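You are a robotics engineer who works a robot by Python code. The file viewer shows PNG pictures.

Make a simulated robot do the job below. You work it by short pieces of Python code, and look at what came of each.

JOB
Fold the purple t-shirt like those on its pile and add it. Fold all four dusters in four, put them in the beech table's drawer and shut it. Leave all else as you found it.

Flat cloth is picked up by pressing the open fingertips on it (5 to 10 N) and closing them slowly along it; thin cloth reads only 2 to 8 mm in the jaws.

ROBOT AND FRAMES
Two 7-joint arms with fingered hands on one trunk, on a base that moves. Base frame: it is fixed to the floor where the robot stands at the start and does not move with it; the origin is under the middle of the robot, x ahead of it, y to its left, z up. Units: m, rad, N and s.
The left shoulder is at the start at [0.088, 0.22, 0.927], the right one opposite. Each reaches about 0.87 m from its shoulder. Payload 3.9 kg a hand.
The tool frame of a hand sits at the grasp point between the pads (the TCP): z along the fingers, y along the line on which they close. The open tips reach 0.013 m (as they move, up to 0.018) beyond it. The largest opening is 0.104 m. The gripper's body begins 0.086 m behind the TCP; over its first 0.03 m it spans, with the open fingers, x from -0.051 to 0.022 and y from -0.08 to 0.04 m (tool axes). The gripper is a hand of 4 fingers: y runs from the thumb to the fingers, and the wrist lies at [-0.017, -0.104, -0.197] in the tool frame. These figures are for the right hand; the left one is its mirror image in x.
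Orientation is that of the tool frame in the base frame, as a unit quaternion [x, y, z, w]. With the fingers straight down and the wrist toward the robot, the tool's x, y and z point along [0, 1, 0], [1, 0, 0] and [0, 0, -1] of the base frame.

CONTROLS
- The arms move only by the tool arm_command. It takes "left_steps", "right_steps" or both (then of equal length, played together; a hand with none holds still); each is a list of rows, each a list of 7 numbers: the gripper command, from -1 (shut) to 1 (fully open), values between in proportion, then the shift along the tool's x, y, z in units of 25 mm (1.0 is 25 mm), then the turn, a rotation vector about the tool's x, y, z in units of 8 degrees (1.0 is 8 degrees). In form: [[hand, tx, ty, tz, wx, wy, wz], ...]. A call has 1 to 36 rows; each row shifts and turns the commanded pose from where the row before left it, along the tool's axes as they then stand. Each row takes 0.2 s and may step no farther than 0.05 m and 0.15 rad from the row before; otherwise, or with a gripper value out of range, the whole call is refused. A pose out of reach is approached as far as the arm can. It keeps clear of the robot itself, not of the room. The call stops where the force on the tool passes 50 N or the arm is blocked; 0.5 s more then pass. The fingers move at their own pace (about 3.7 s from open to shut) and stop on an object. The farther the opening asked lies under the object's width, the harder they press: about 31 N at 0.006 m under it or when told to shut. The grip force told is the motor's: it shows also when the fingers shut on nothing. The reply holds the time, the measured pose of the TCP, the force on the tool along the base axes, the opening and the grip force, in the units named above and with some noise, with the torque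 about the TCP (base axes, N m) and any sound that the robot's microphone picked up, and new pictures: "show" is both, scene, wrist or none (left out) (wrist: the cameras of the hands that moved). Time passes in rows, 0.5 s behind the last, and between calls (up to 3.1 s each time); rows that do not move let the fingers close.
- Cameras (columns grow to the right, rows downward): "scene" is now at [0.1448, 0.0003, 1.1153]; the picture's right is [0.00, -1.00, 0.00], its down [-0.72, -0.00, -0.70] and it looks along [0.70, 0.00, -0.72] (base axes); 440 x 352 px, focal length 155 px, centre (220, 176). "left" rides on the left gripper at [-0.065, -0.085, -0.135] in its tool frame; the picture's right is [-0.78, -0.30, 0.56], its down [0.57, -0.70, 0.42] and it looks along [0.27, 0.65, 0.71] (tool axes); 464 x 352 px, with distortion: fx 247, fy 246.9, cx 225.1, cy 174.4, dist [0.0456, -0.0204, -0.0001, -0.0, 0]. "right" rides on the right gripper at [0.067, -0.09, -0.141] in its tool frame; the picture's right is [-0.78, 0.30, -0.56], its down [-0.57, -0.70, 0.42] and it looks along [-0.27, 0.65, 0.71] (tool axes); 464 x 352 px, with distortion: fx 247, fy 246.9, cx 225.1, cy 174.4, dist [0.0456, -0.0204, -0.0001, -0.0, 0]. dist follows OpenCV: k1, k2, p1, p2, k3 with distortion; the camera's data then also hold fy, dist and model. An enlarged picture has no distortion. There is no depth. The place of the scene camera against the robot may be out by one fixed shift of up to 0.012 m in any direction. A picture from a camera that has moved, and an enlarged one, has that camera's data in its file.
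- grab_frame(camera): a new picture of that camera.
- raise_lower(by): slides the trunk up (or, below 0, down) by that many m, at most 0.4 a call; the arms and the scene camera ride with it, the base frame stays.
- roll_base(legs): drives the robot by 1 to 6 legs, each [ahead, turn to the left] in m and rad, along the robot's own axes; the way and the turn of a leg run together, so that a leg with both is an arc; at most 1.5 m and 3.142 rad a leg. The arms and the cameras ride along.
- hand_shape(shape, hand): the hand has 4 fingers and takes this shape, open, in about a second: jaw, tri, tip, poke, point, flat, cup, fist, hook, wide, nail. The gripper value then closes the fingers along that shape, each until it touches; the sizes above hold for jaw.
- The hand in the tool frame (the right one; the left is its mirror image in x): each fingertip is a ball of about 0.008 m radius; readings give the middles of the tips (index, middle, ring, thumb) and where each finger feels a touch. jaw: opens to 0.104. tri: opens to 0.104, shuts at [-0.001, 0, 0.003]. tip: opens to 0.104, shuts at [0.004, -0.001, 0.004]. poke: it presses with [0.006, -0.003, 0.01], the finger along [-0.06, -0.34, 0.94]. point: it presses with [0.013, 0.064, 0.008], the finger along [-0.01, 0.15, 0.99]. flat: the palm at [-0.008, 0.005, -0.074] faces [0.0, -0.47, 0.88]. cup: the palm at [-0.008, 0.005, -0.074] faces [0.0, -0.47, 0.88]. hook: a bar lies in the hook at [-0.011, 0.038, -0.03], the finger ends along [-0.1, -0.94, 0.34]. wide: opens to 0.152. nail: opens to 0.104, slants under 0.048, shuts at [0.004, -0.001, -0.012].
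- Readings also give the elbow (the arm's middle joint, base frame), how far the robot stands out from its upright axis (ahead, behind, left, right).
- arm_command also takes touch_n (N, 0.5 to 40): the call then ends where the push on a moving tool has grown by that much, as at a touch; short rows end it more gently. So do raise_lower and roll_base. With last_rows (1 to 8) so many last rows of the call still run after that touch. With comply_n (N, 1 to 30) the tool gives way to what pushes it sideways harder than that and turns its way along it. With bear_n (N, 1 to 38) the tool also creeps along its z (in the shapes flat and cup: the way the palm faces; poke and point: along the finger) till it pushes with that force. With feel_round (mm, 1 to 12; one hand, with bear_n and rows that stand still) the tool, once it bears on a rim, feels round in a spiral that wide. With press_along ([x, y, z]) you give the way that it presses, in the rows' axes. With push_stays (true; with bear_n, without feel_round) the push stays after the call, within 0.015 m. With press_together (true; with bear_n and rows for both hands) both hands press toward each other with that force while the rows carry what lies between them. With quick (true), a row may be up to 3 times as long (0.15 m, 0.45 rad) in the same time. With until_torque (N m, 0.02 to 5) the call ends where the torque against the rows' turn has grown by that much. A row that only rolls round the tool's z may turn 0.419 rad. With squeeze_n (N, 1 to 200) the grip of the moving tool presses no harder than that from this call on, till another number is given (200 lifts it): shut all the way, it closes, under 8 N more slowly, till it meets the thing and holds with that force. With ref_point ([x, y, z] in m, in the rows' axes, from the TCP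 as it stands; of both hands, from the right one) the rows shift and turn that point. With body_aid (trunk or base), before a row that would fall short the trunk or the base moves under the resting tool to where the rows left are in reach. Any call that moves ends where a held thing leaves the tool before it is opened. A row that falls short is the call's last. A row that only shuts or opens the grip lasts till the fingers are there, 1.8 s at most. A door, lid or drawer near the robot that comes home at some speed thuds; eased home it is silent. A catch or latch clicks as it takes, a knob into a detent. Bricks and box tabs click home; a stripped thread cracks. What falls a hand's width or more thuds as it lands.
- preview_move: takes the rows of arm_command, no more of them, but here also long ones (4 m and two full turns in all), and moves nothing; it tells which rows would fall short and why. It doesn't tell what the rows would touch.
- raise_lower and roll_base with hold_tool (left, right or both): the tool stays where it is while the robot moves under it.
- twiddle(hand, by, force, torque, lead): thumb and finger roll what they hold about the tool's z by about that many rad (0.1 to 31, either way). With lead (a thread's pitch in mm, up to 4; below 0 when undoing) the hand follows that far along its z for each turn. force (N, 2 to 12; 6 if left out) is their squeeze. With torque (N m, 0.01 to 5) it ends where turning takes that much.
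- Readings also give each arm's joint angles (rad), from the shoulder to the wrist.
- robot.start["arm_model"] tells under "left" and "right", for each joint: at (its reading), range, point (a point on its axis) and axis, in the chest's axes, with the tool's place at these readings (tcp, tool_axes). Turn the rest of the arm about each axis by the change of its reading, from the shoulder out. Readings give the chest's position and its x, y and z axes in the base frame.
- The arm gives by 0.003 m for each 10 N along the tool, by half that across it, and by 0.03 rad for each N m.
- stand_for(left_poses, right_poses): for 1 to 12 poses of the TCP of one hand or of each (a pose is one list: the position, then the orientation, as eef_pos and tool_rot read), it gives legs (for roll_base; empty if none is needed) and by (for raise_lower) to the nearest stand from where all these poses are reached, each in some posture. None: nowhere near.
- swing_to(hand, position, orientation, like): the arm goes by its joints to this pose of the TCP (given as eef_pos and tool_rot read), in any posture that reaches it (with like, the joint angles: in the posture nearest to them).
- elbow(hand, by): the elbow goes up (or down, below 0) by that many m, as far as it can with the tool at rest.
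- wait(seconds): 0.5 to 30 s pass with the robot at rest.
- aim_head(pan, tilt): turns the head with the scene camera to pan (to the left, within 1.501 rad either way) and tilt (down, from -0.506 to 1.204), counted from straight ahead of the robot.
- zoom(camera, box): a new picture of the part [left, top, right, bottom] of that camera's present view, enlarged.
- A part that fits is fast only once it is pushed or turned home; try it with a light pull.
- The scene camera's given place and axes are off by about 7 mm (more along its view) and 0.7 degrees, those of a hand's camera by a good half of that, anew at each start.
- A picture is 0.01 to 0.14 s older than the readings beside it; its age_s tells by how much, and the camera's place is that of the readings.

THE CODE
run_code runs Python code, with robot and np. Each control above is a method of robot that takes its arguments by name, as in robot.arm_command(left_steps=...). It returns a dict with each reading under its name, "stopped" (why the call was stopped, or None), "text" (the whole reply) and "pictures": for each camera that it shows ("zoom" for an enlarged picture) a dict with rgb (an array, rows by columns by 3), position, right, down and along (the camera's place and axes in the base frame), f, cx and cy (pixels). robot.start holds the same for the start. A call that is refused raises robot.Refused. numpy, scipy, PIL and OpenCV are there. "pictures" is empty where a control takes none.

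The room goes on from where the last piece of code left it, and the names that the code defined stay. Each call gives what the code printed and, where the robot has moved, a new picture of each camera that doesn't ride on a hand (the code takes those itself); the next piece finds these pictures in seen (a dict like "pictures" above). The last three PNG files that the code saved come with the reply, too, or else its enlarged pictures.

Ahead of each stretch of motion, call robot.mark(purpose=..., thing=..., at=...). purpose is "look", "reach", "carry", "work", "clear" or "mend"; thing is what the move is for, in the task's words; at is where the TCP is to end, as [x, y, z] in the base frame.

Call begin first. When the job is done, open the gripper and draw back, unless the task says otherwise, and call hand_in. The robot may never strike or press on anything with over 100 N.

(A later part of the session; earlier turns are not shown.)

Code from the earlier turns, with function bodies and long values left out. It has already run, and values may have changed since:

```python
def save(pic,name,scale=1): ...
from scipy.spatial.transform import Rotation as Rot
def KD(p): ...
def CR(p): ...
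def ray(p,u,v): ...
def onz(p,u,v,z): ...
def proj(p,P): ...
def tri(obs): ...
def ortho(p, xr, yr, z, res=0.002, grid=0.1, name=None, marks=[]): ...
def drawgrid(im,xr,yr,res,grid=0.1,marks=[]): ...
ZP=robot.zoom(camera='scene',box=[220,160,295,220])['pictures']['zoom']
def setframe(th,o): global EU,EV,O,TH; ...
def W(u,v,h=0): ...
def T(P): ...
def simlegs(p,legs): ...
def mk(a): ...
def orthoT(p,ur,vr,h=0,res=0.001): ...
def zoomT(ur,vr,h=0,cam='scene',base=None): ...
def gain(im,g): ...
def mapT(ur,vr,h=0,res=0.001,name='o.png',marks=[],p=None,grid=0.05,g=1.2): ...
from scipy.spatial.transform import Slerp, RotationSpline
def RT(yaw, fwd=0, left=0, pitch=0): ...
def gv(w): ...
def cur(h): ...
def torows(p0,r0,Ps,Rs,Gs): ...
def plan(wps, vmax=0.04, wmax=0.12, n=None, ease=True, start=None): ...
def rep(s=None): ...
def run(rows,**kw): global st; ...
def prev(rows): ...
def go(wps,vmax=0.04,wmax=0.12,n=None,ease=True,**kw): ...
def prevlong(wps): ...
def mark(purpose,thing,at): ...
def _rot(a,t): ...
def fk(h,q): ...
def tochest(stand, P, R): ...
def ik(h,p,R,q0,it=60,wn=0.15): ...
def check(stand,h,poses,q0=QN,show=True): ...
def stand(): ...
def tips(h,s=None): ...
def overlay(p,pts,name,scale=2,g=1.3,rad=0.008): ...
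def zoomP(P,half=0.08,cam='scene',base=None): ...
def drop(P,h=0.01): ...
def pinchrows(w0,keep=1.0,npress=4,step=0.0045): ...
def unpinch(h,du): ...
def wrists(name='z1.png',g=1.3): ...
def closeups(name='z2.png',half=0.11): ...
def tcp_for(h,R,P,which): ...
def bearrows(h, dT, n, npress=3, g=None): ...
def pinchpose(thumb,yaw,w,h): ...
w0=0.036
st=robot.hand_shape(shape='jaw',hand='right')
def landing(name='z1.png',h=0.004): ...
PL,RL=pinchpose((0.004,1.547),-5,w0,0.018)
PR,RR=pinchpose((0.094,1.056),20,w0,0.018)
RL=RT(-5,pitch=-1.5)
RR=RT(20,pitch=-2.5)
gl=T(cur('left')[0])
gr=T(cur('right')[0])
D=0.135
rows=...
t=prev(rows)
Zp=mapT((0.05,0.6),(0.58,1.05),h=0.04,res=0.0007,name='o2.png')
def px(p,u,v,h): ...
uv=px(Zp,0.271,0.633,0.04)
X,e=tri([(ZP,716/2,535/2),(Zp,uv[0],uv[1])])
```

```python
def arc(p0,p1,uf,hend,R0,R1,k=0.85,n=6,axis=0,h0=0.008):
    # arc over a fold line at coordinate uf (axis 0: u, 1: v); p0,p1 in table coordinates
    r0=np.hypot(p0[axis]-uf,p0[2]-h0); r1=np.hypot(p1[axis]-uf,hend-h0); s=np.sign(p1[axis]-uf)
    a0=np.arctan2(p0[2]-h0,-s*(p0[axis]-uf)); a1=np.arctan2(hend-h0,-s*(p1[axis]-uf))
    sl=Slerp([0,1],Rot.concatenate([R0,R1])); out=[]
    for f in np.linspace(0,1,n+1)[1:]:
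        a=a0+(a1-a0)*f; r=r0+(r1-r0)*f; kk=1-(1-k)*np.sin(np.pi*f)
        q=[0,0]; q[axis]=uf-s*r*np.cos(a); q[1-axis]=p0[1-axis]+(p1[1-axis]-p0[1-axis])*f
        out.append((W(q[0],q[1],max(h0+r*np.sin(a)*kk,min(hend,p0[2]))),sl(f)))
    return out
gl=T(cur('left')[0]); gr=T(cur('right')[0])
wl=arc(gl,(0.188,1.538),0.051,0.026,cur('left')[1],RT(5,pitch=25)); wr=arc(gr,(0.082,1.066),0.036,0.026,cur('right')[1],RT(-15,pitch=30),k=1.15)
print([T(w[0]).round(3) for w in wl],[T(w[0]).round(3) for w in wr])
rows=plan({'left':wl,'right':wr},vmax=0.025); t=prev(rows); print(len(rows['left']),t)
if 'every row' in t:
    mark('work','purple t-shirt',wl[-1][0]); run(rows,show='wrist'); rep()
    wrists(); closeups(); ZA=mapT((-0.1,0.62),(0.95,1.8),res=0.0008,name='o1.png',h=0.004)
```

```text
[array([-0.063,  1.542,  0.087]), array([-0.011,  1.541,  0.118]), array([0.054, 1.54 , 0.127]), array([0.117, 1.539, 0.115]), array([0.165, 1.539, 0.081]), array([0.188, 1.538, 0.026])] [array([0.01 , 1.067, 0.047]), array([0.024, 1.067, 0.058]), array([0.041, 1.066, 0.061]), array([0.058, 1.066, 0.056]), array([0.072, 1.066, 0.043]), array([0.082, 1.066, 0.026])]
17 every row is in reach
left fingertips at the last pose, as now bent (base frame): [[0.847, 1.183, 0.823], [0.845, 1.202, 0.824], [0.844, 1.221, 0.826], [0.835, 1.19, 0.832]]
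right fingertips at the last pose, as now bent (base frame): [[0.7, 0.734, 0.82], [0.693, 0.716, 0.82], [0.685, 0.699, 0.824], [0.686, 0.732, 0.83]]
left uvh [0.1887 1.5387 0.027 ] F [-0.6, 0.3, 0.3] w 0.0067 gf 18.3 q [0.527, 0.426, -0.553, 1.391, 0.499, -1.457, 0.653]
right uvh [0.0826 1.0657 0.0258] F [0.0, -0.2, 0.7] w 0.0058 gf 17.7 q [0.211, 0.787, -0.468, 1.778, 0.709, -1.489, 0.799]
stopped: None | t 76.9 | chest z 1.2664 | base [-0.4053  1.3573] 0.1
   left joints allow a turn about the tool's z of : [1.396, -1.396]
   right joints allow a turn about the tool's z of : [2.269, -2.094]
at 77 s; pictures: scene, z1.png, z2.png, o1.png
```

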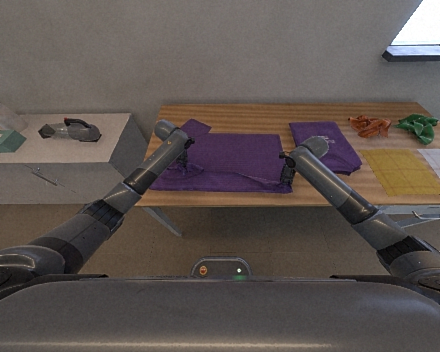

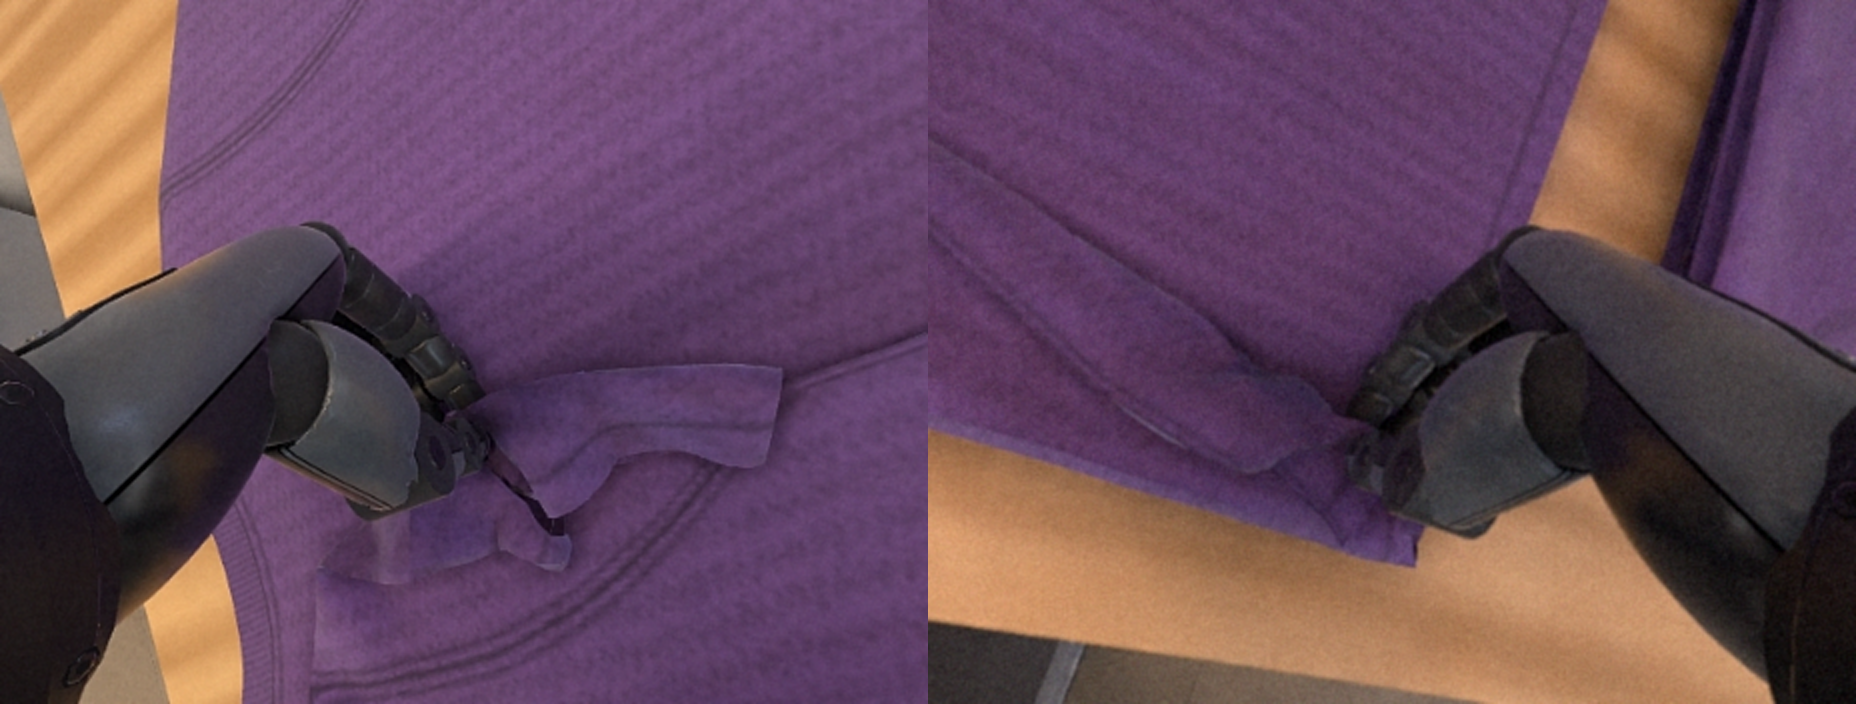

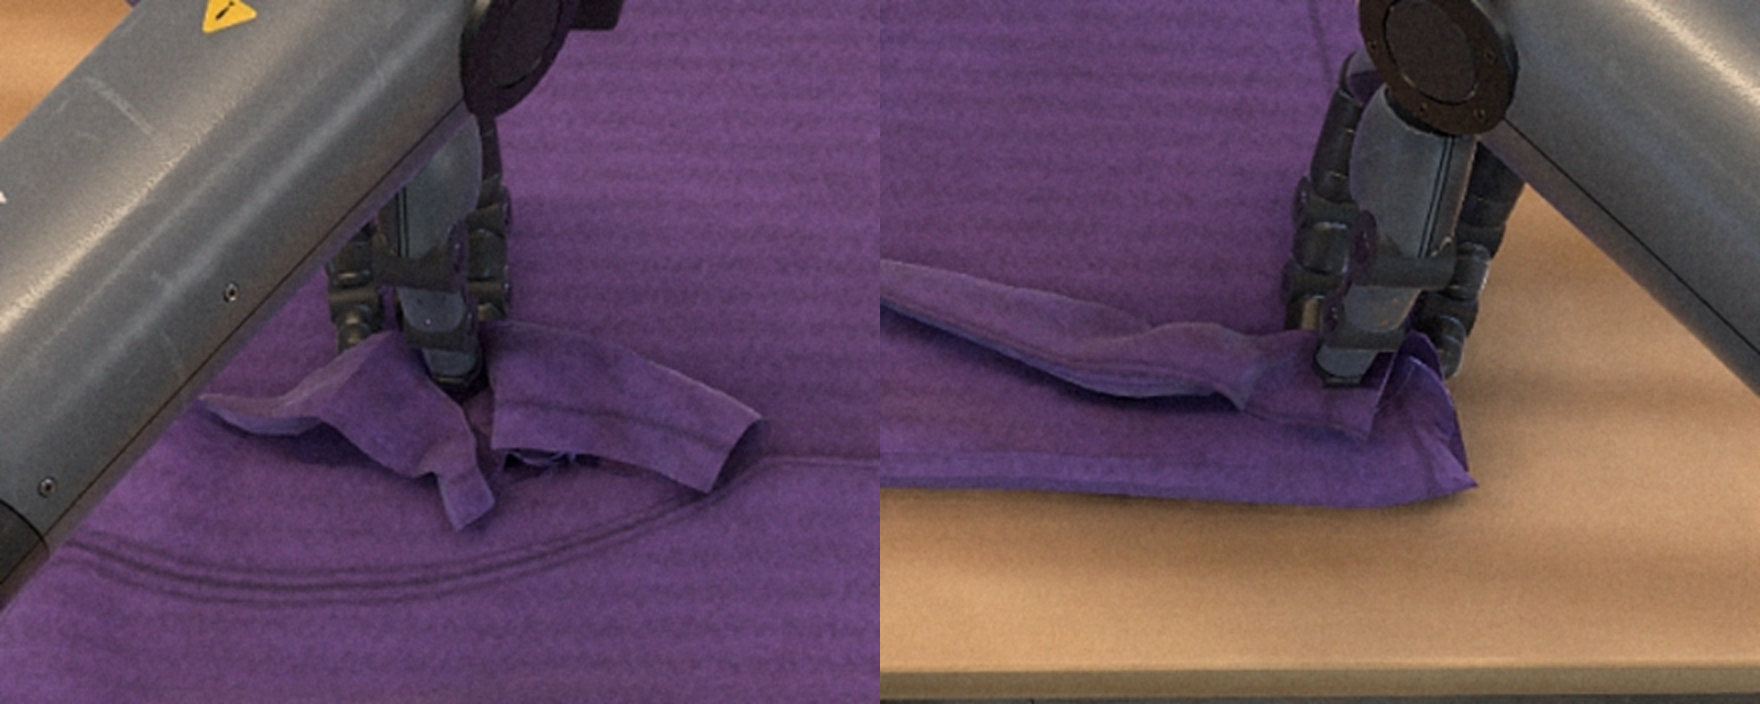

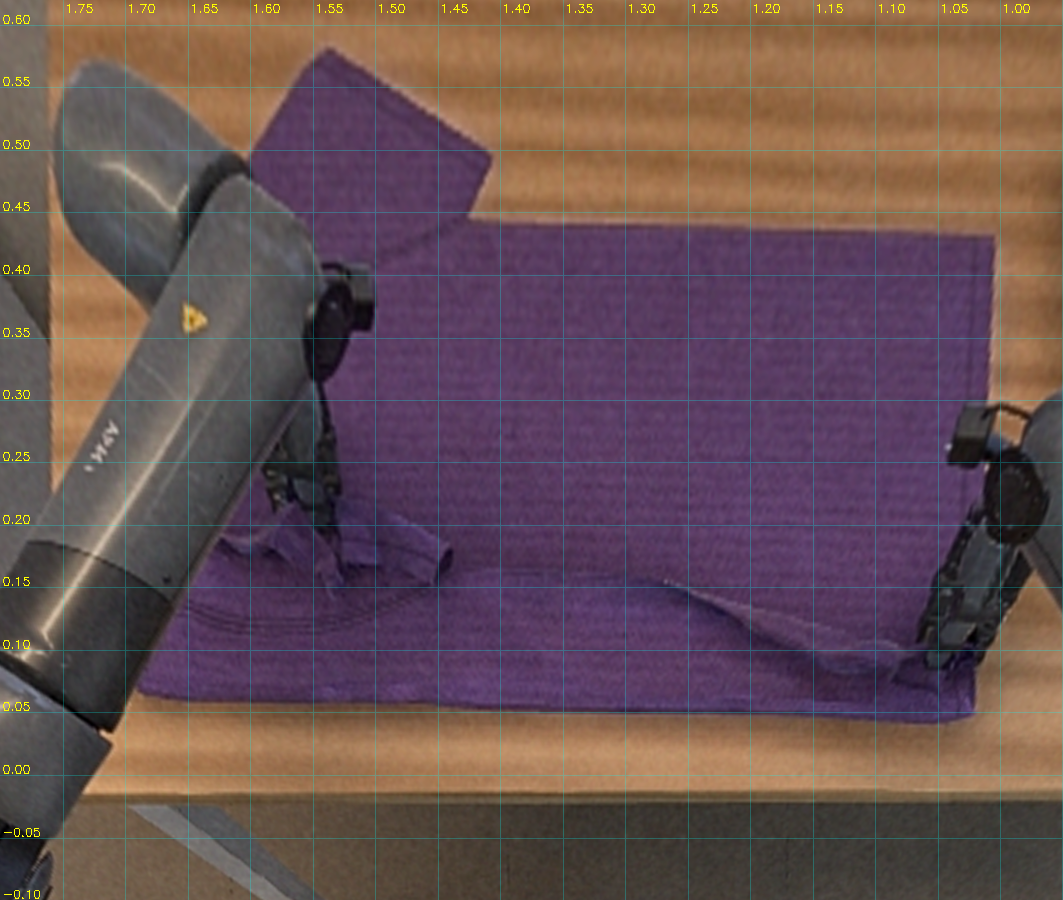

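```python
gl=T(cur('left')[0]); gr=T(cur('right')[0])
mark('clear','purple t-shirt',W(gl[0]+0.05,gl[1],0.06))
go({'left':[(W(gl[0]+0.012,gl[1],0.028),RT(5,pitch=15),gv(0.03)),(W(gl[0]+0.045,gl[1],0.04),RT(0,pitch=0),gv(0.04))],
    'right':[(W(gr[0]+0.012,gr[1]-0.002,0.028),RT(-10,pitch=18),gv(0.03)),(W(gr[0]+0.05,gr[1]-0.004,0.04),RT(0,pitch=0),gv(0.04))]},n=10,show='wrist'); rep()
wrists(); closeups(); ZA=mapT((-0.1,0.62),(0.95,1.8),res=0.0008,name='o1.png',h=0.004)
```

```text
left uvh [0.2337 1.5387 0.0393] F [-0.2, 0.0, 0.1] w 0.0403 gf 0.1 q [0.405, 0.492, -0.607, 1.525, 0.222, -1.077, 0.724]
right uvh [0.1315 1.0614 0.0398] F [0.0, -0.3, 0.5] w 0.0387 gf 0.0 q [0.03, 0.841, -0.466, 1.904, 0.349, -0.972, 0.707]
stopped: None | t 79.6 | chest z 1.2652 | base [-0.4053  1.3573] 0.1
   left joints allow a turn about the tool's z of : [1.745, -1.92]
   right joints allow a turn about the tool's z of : [3.142, -3.665]
at 80 s; pictures: scene, z1.png, z2.png, o1.png
```

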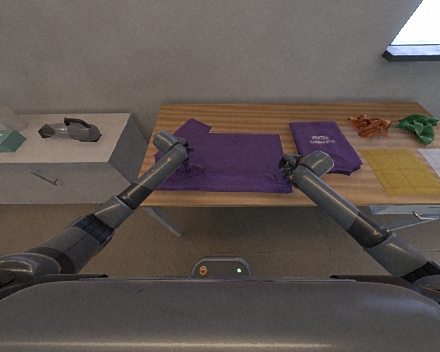

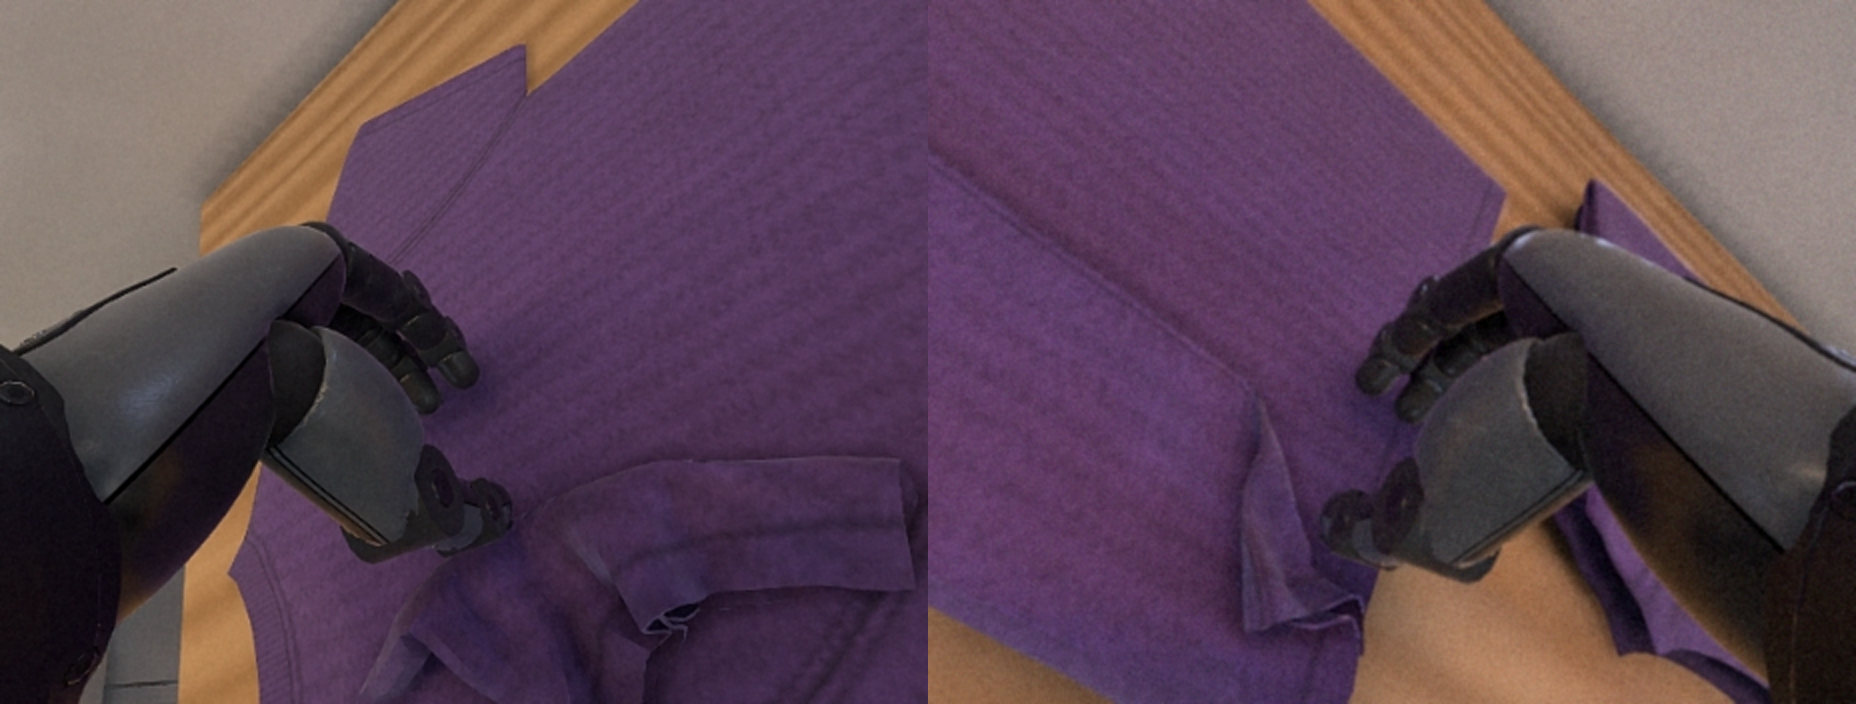

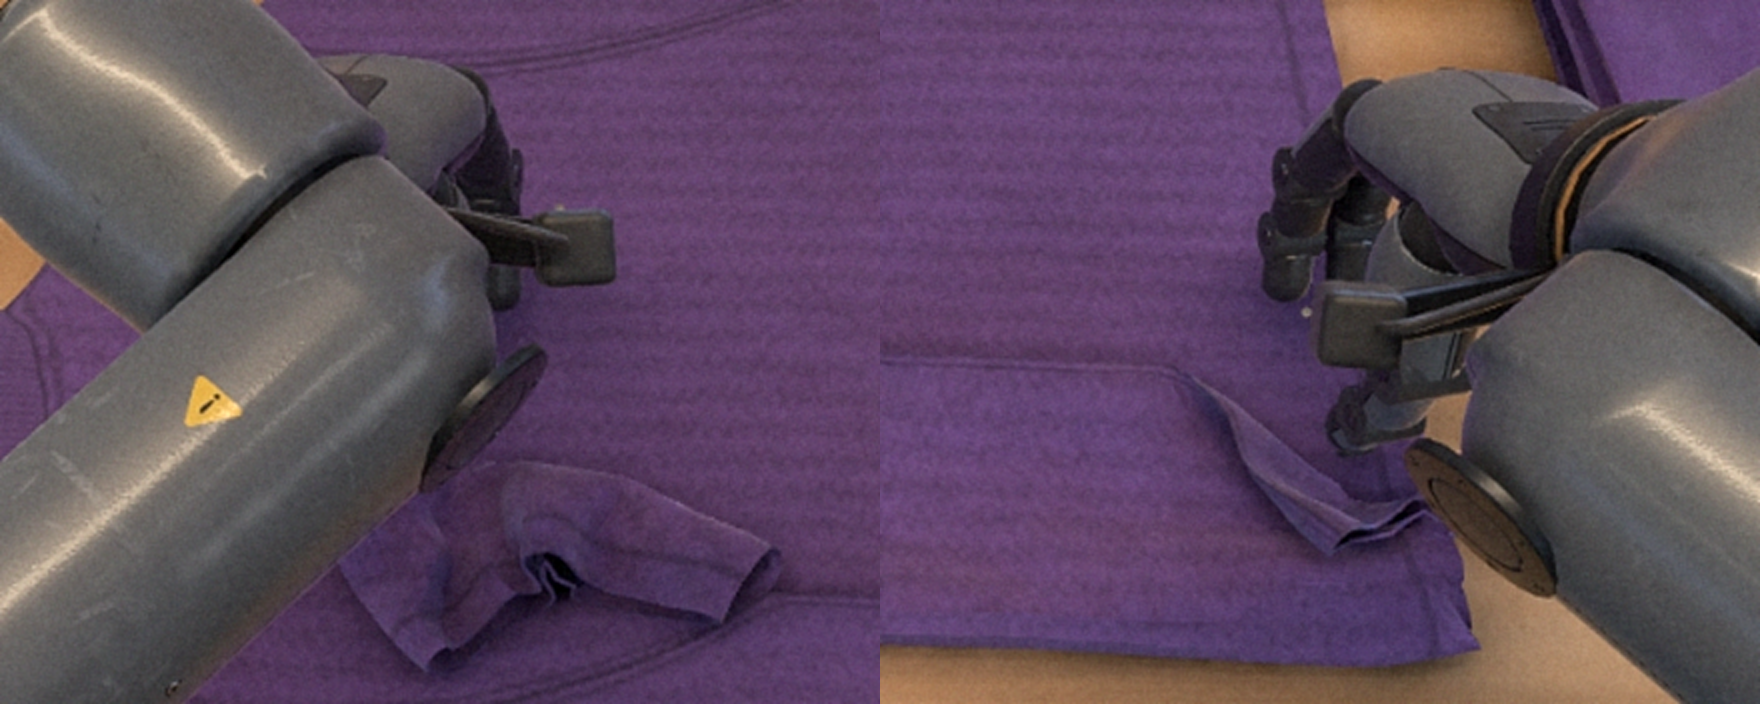

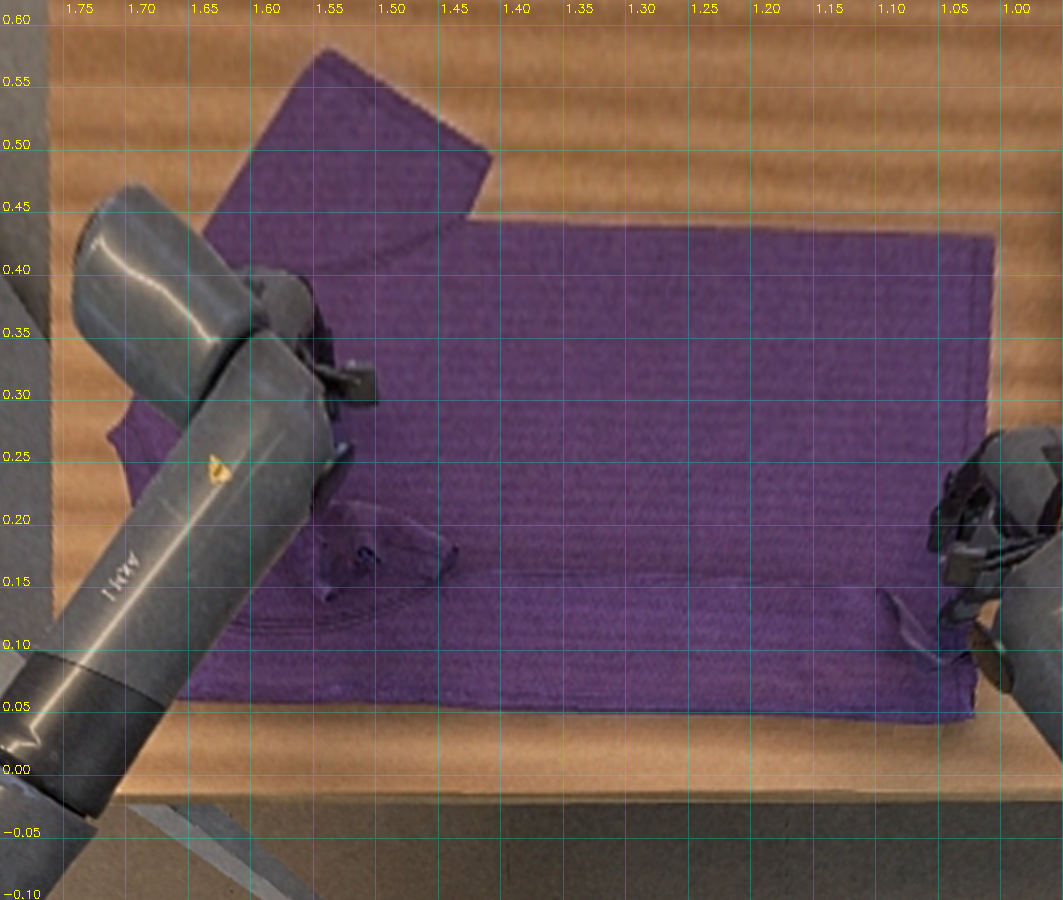

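```python
mark('work','purple t-shirt',W(0.275,1.53,0.02))
Rb=RT(0,pitch=5)
rows=plan({'left':[(W(0.19,1.53,0.055),Rb),(W(0.095,1.522,0.048),),(W(0.09,1.522,0.023),)],'right':[(W(0.11,1.064,0.06),Rb),(W(0.042,1.066,0.05),),(W(0.036,1.066,0.023),)]},vmax=0.03)
run(rows)
rows=plan({'left':[(W(0.11,1.523,0.022),),(W(0.20,1.528,0.022),),(W(0.275,1.53,0.021),)],'right':[(W(0.05,1.066,0.022),),(W(0.10,1.063,0.021),),(W(0.145,1.06,0.021),)]},vmax=0.016)
run(rows,show='wrist'); rep()
wrists(); ZA=mapT((-0.1,0.62),(0.95,1.8),res=0.0008,name='o1.png',h=0.004)
```

```text
left uvh [0.2747 1.5285 0.0213] F [-1.0, 0.3, 1.0] w 0.0406 gf 0.0 q [0.581, 0.393, -0.62, 1.222, 0.326, -1.038, 0.648]
right uvh [0.1444 1.06   0.0213] F [-0.2, 0.0, 1.1] w 0.0387 gf 0.1 q [0.131, 0.819, -0.508, 1.787, 0.445, -1.009, 0.651]
stopped: None | t 85.0 | chest z 1.2655 | base [-0.4053  1.3573] 0.1
   left joints allow a turn about the tool's z of : [1.222, -1.222]
   right joints allow a turn about the tool's z of : [2.793, -2.443]
at 85 s; pictures: scene, z1.png, o1.png
```

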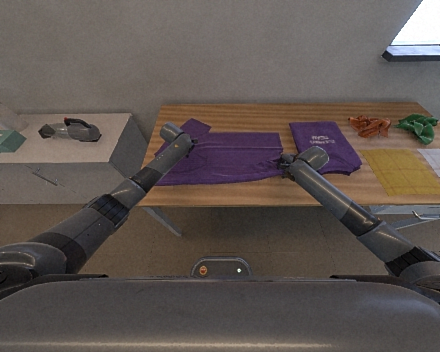

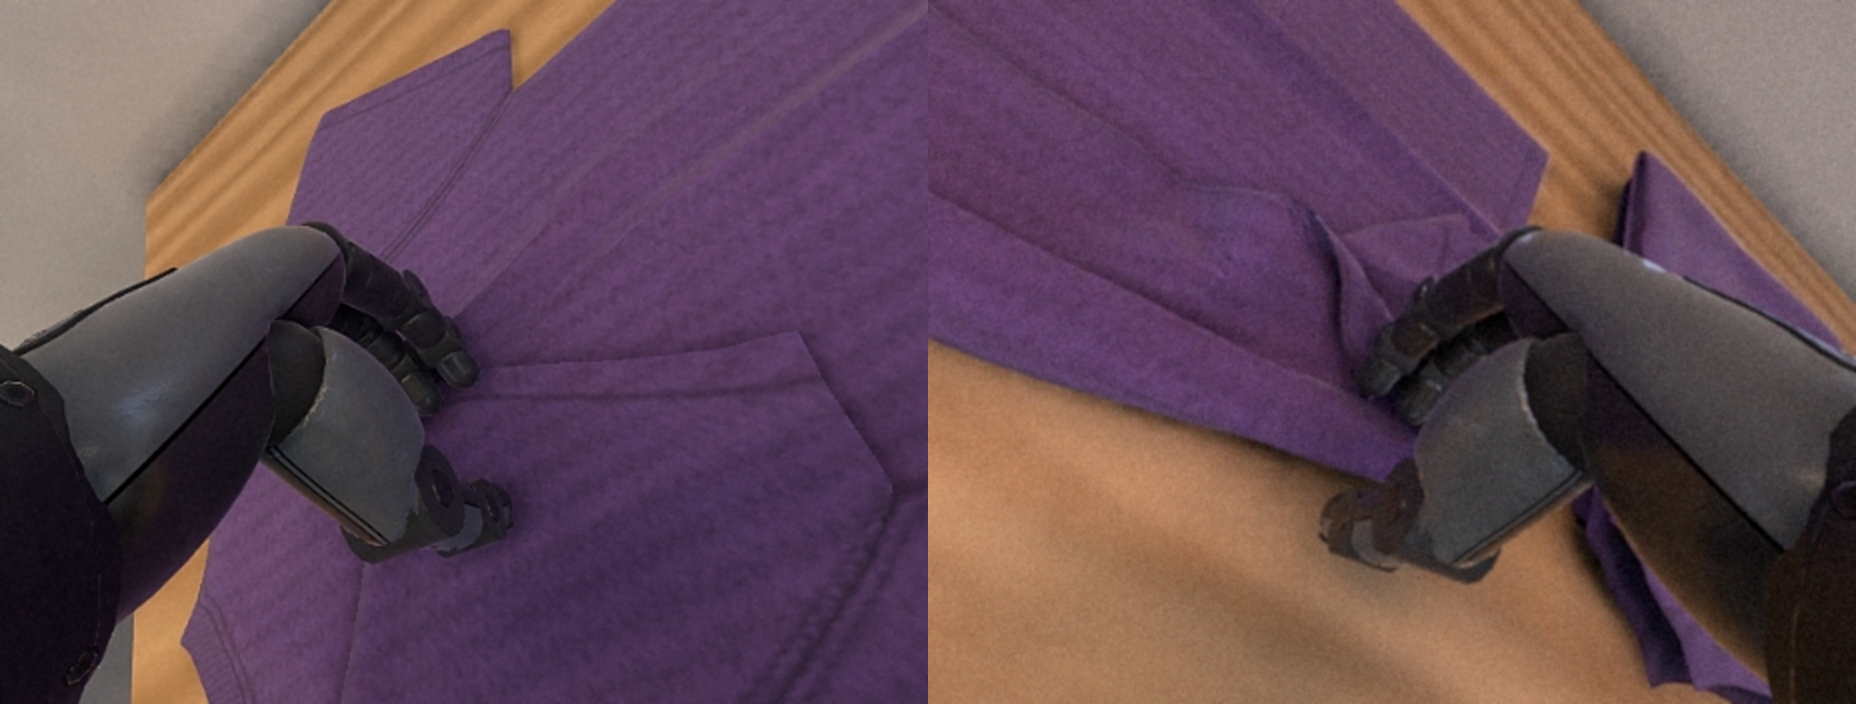

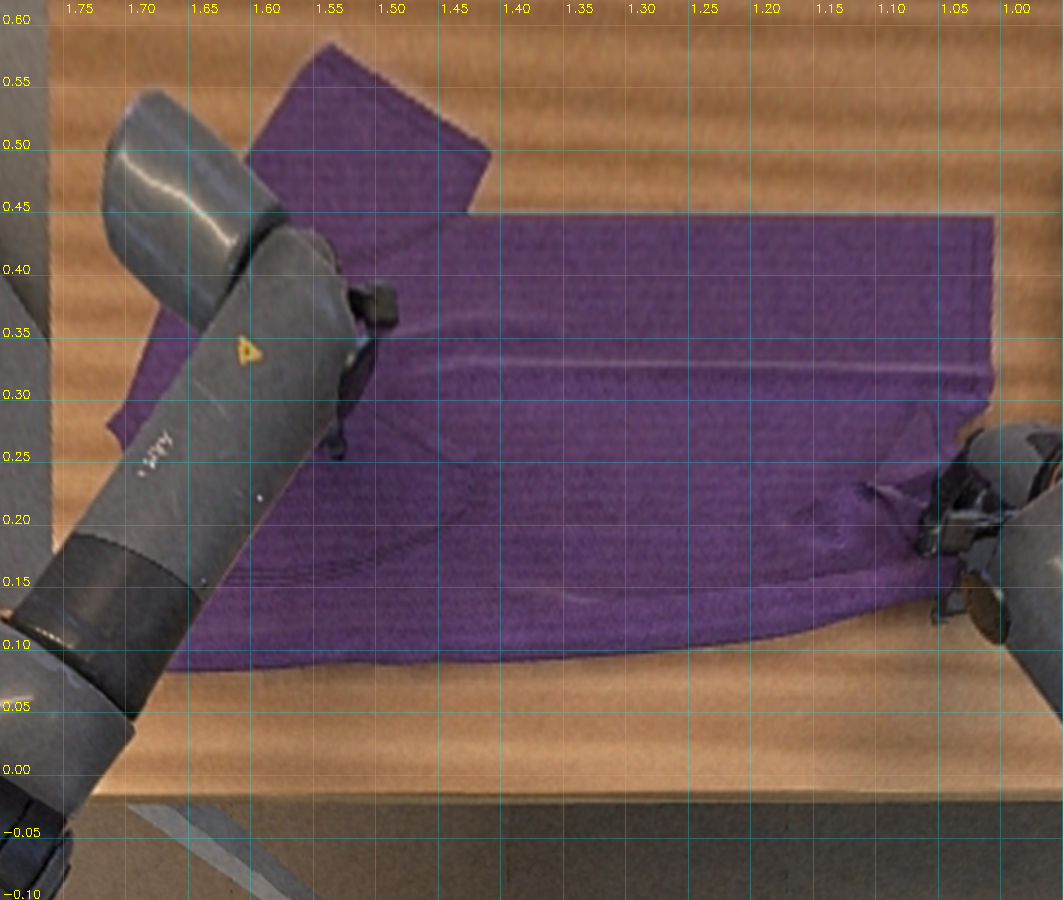

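```python
mark('mend','purple t-shirt',W(0.045,1.065,0.02))
rows=plan({'left':[(W(0.27,1.529,0.0215),),(W(0.235,1.529,0.0215),)],'right':[(W(0.135,1.0605,0.0195),),(W(0.04,1.063,0.0195),)]},vmax=0.012)
run(rows,show='wrist'); rep()
wrists(); ZA=mapT((-0.1,0.62),(0.95,1.8),res=0.0008,name='o1.png',h=0.004)
```

```text
left uvh [0.2353 1.5292 0.0207] F [0.7, -0.2, 1.0] w 0.041 gf 0.1 q [0.459, 0.454, -0.627, 1.426, 0.283, -1.096, 0.703]
right uvh [0.0413 1.0626 0.0197] F [1.5, -0.4, 2.9] w 0.0387 gf 0.1 q [-0.215, 0.918, -0.44, 2.094, 0.302, -0.974, 0.756]
stopped: None | t 87.7 | chest z 1.2653 | base [-0.4053  1.3573] 0.1
   left joints allow a turn about the tool's z of : [1.571, -1.571]
   right joints allow a turn about the tool's z of : [1.92, -3.84]
at 88 s; pictures: scene, z1.png, o1.png
```

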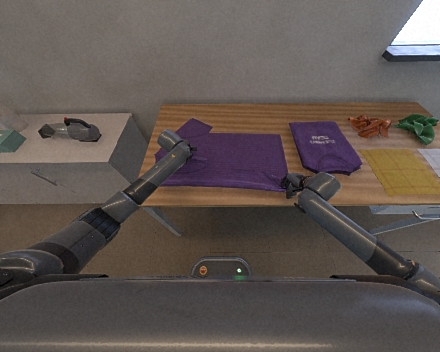

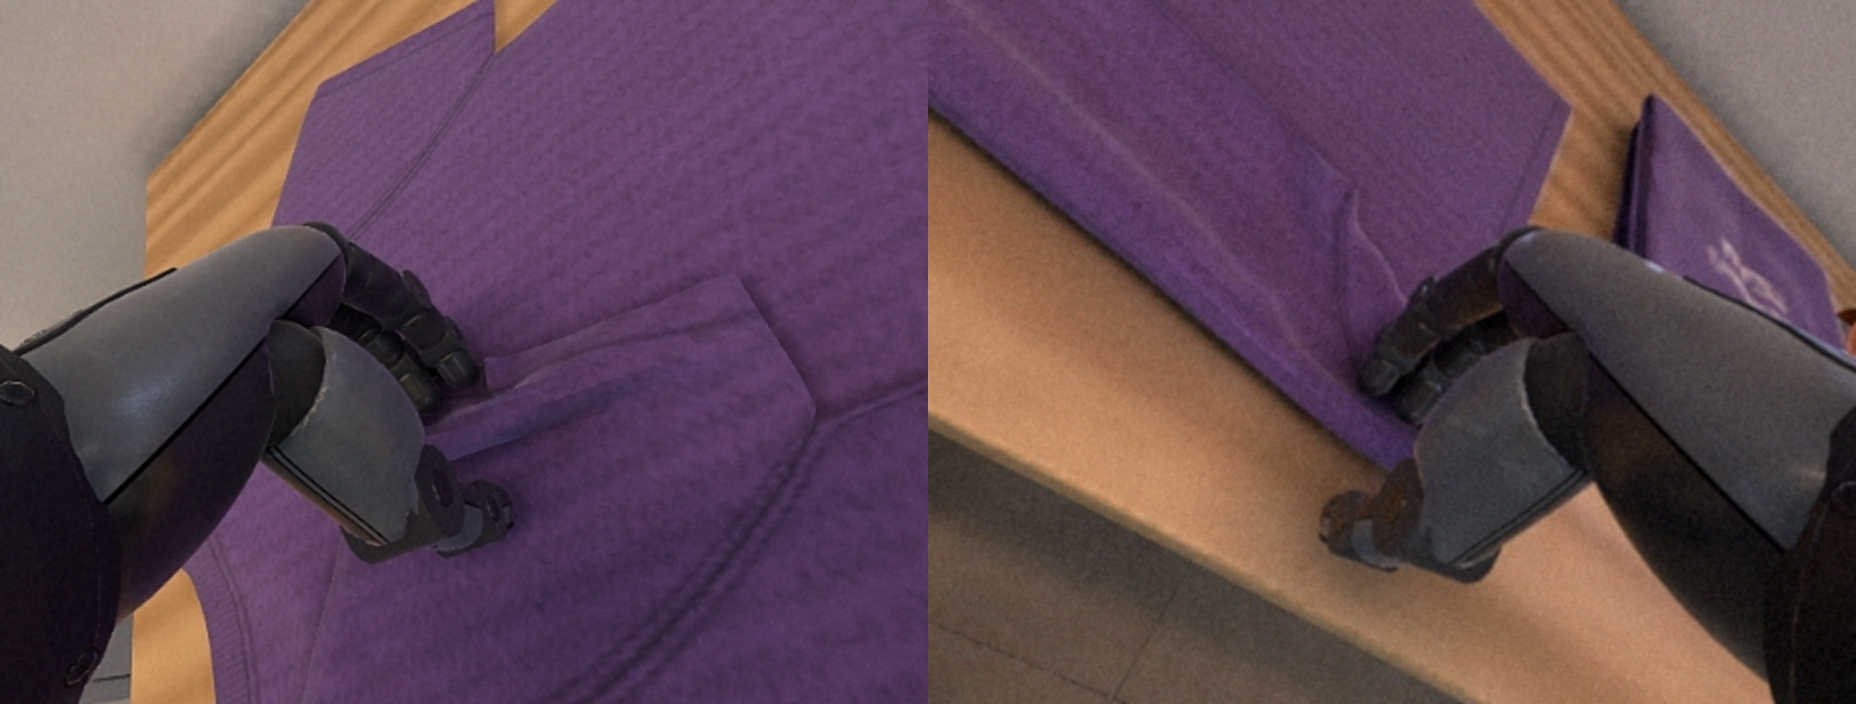

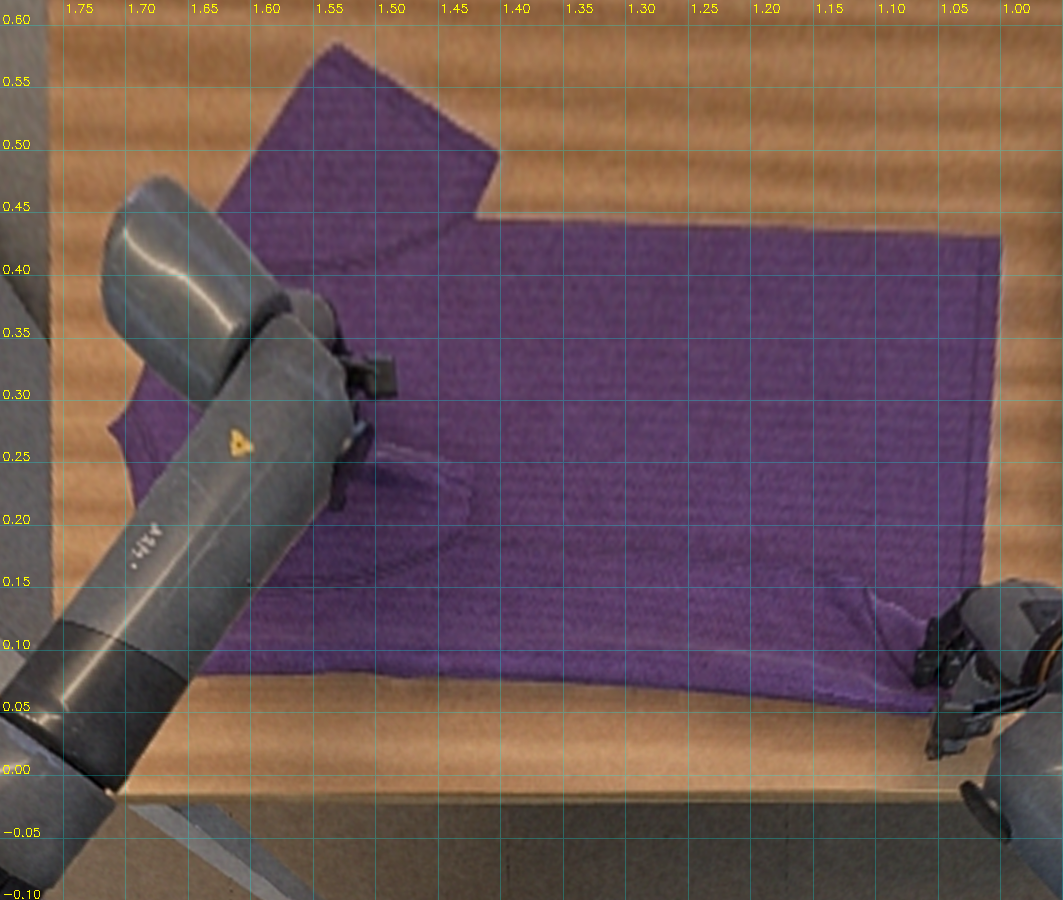

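```python
mark('clear','purple t-shirt',W(0.27,1.56,0.15))
rows=plan({'left':[(W(0.258,1.529,0.0215),),(W(0.262,1.53,0.05),),(W(0.26,1.66,0.17),RT(-25))],'right':[(W(0.041,1.0626,0.03),),(W(0.045,1.06,0.06),),(W(0.12,0.99,0.14),RT(25))]},vmax=0.025)
run(rows,show='wrist'); rep()
wrists(); ZA=mapT((-0.05,0.62),(0.95,1.8),res=0.0008,name='o1.png',h=0.004); save(ZA,'z2.png',2)
```

```text
left uvh [0.2605 1.6597 0.1706] F [0.1, -0.1, 0.2] w 0.041 gf 0.0 q [0.531, 0.82, -0.342, 1.569, 0.976, -1.162, -0.047]
right uvh [0.1206 0.9908 0.1389] F [-0.3, -0.4, 0.1] w 0.04 gf 0.1 q [-0.017, 1.265, -0.206, 1.997, 1.18, -0.862, 0.033]
stopped: None | t 90.5 | chest z 1.2652 | base [-0.4053  1.3573] 0.1
   left joints allow a turn about the tool's z of : [1.222, -2.618]
   right joints allow a turn about the tool's z of : [2.618, -3.142]
at 91 s; pictures: scene, z1.png, o1.png, z2.png
```

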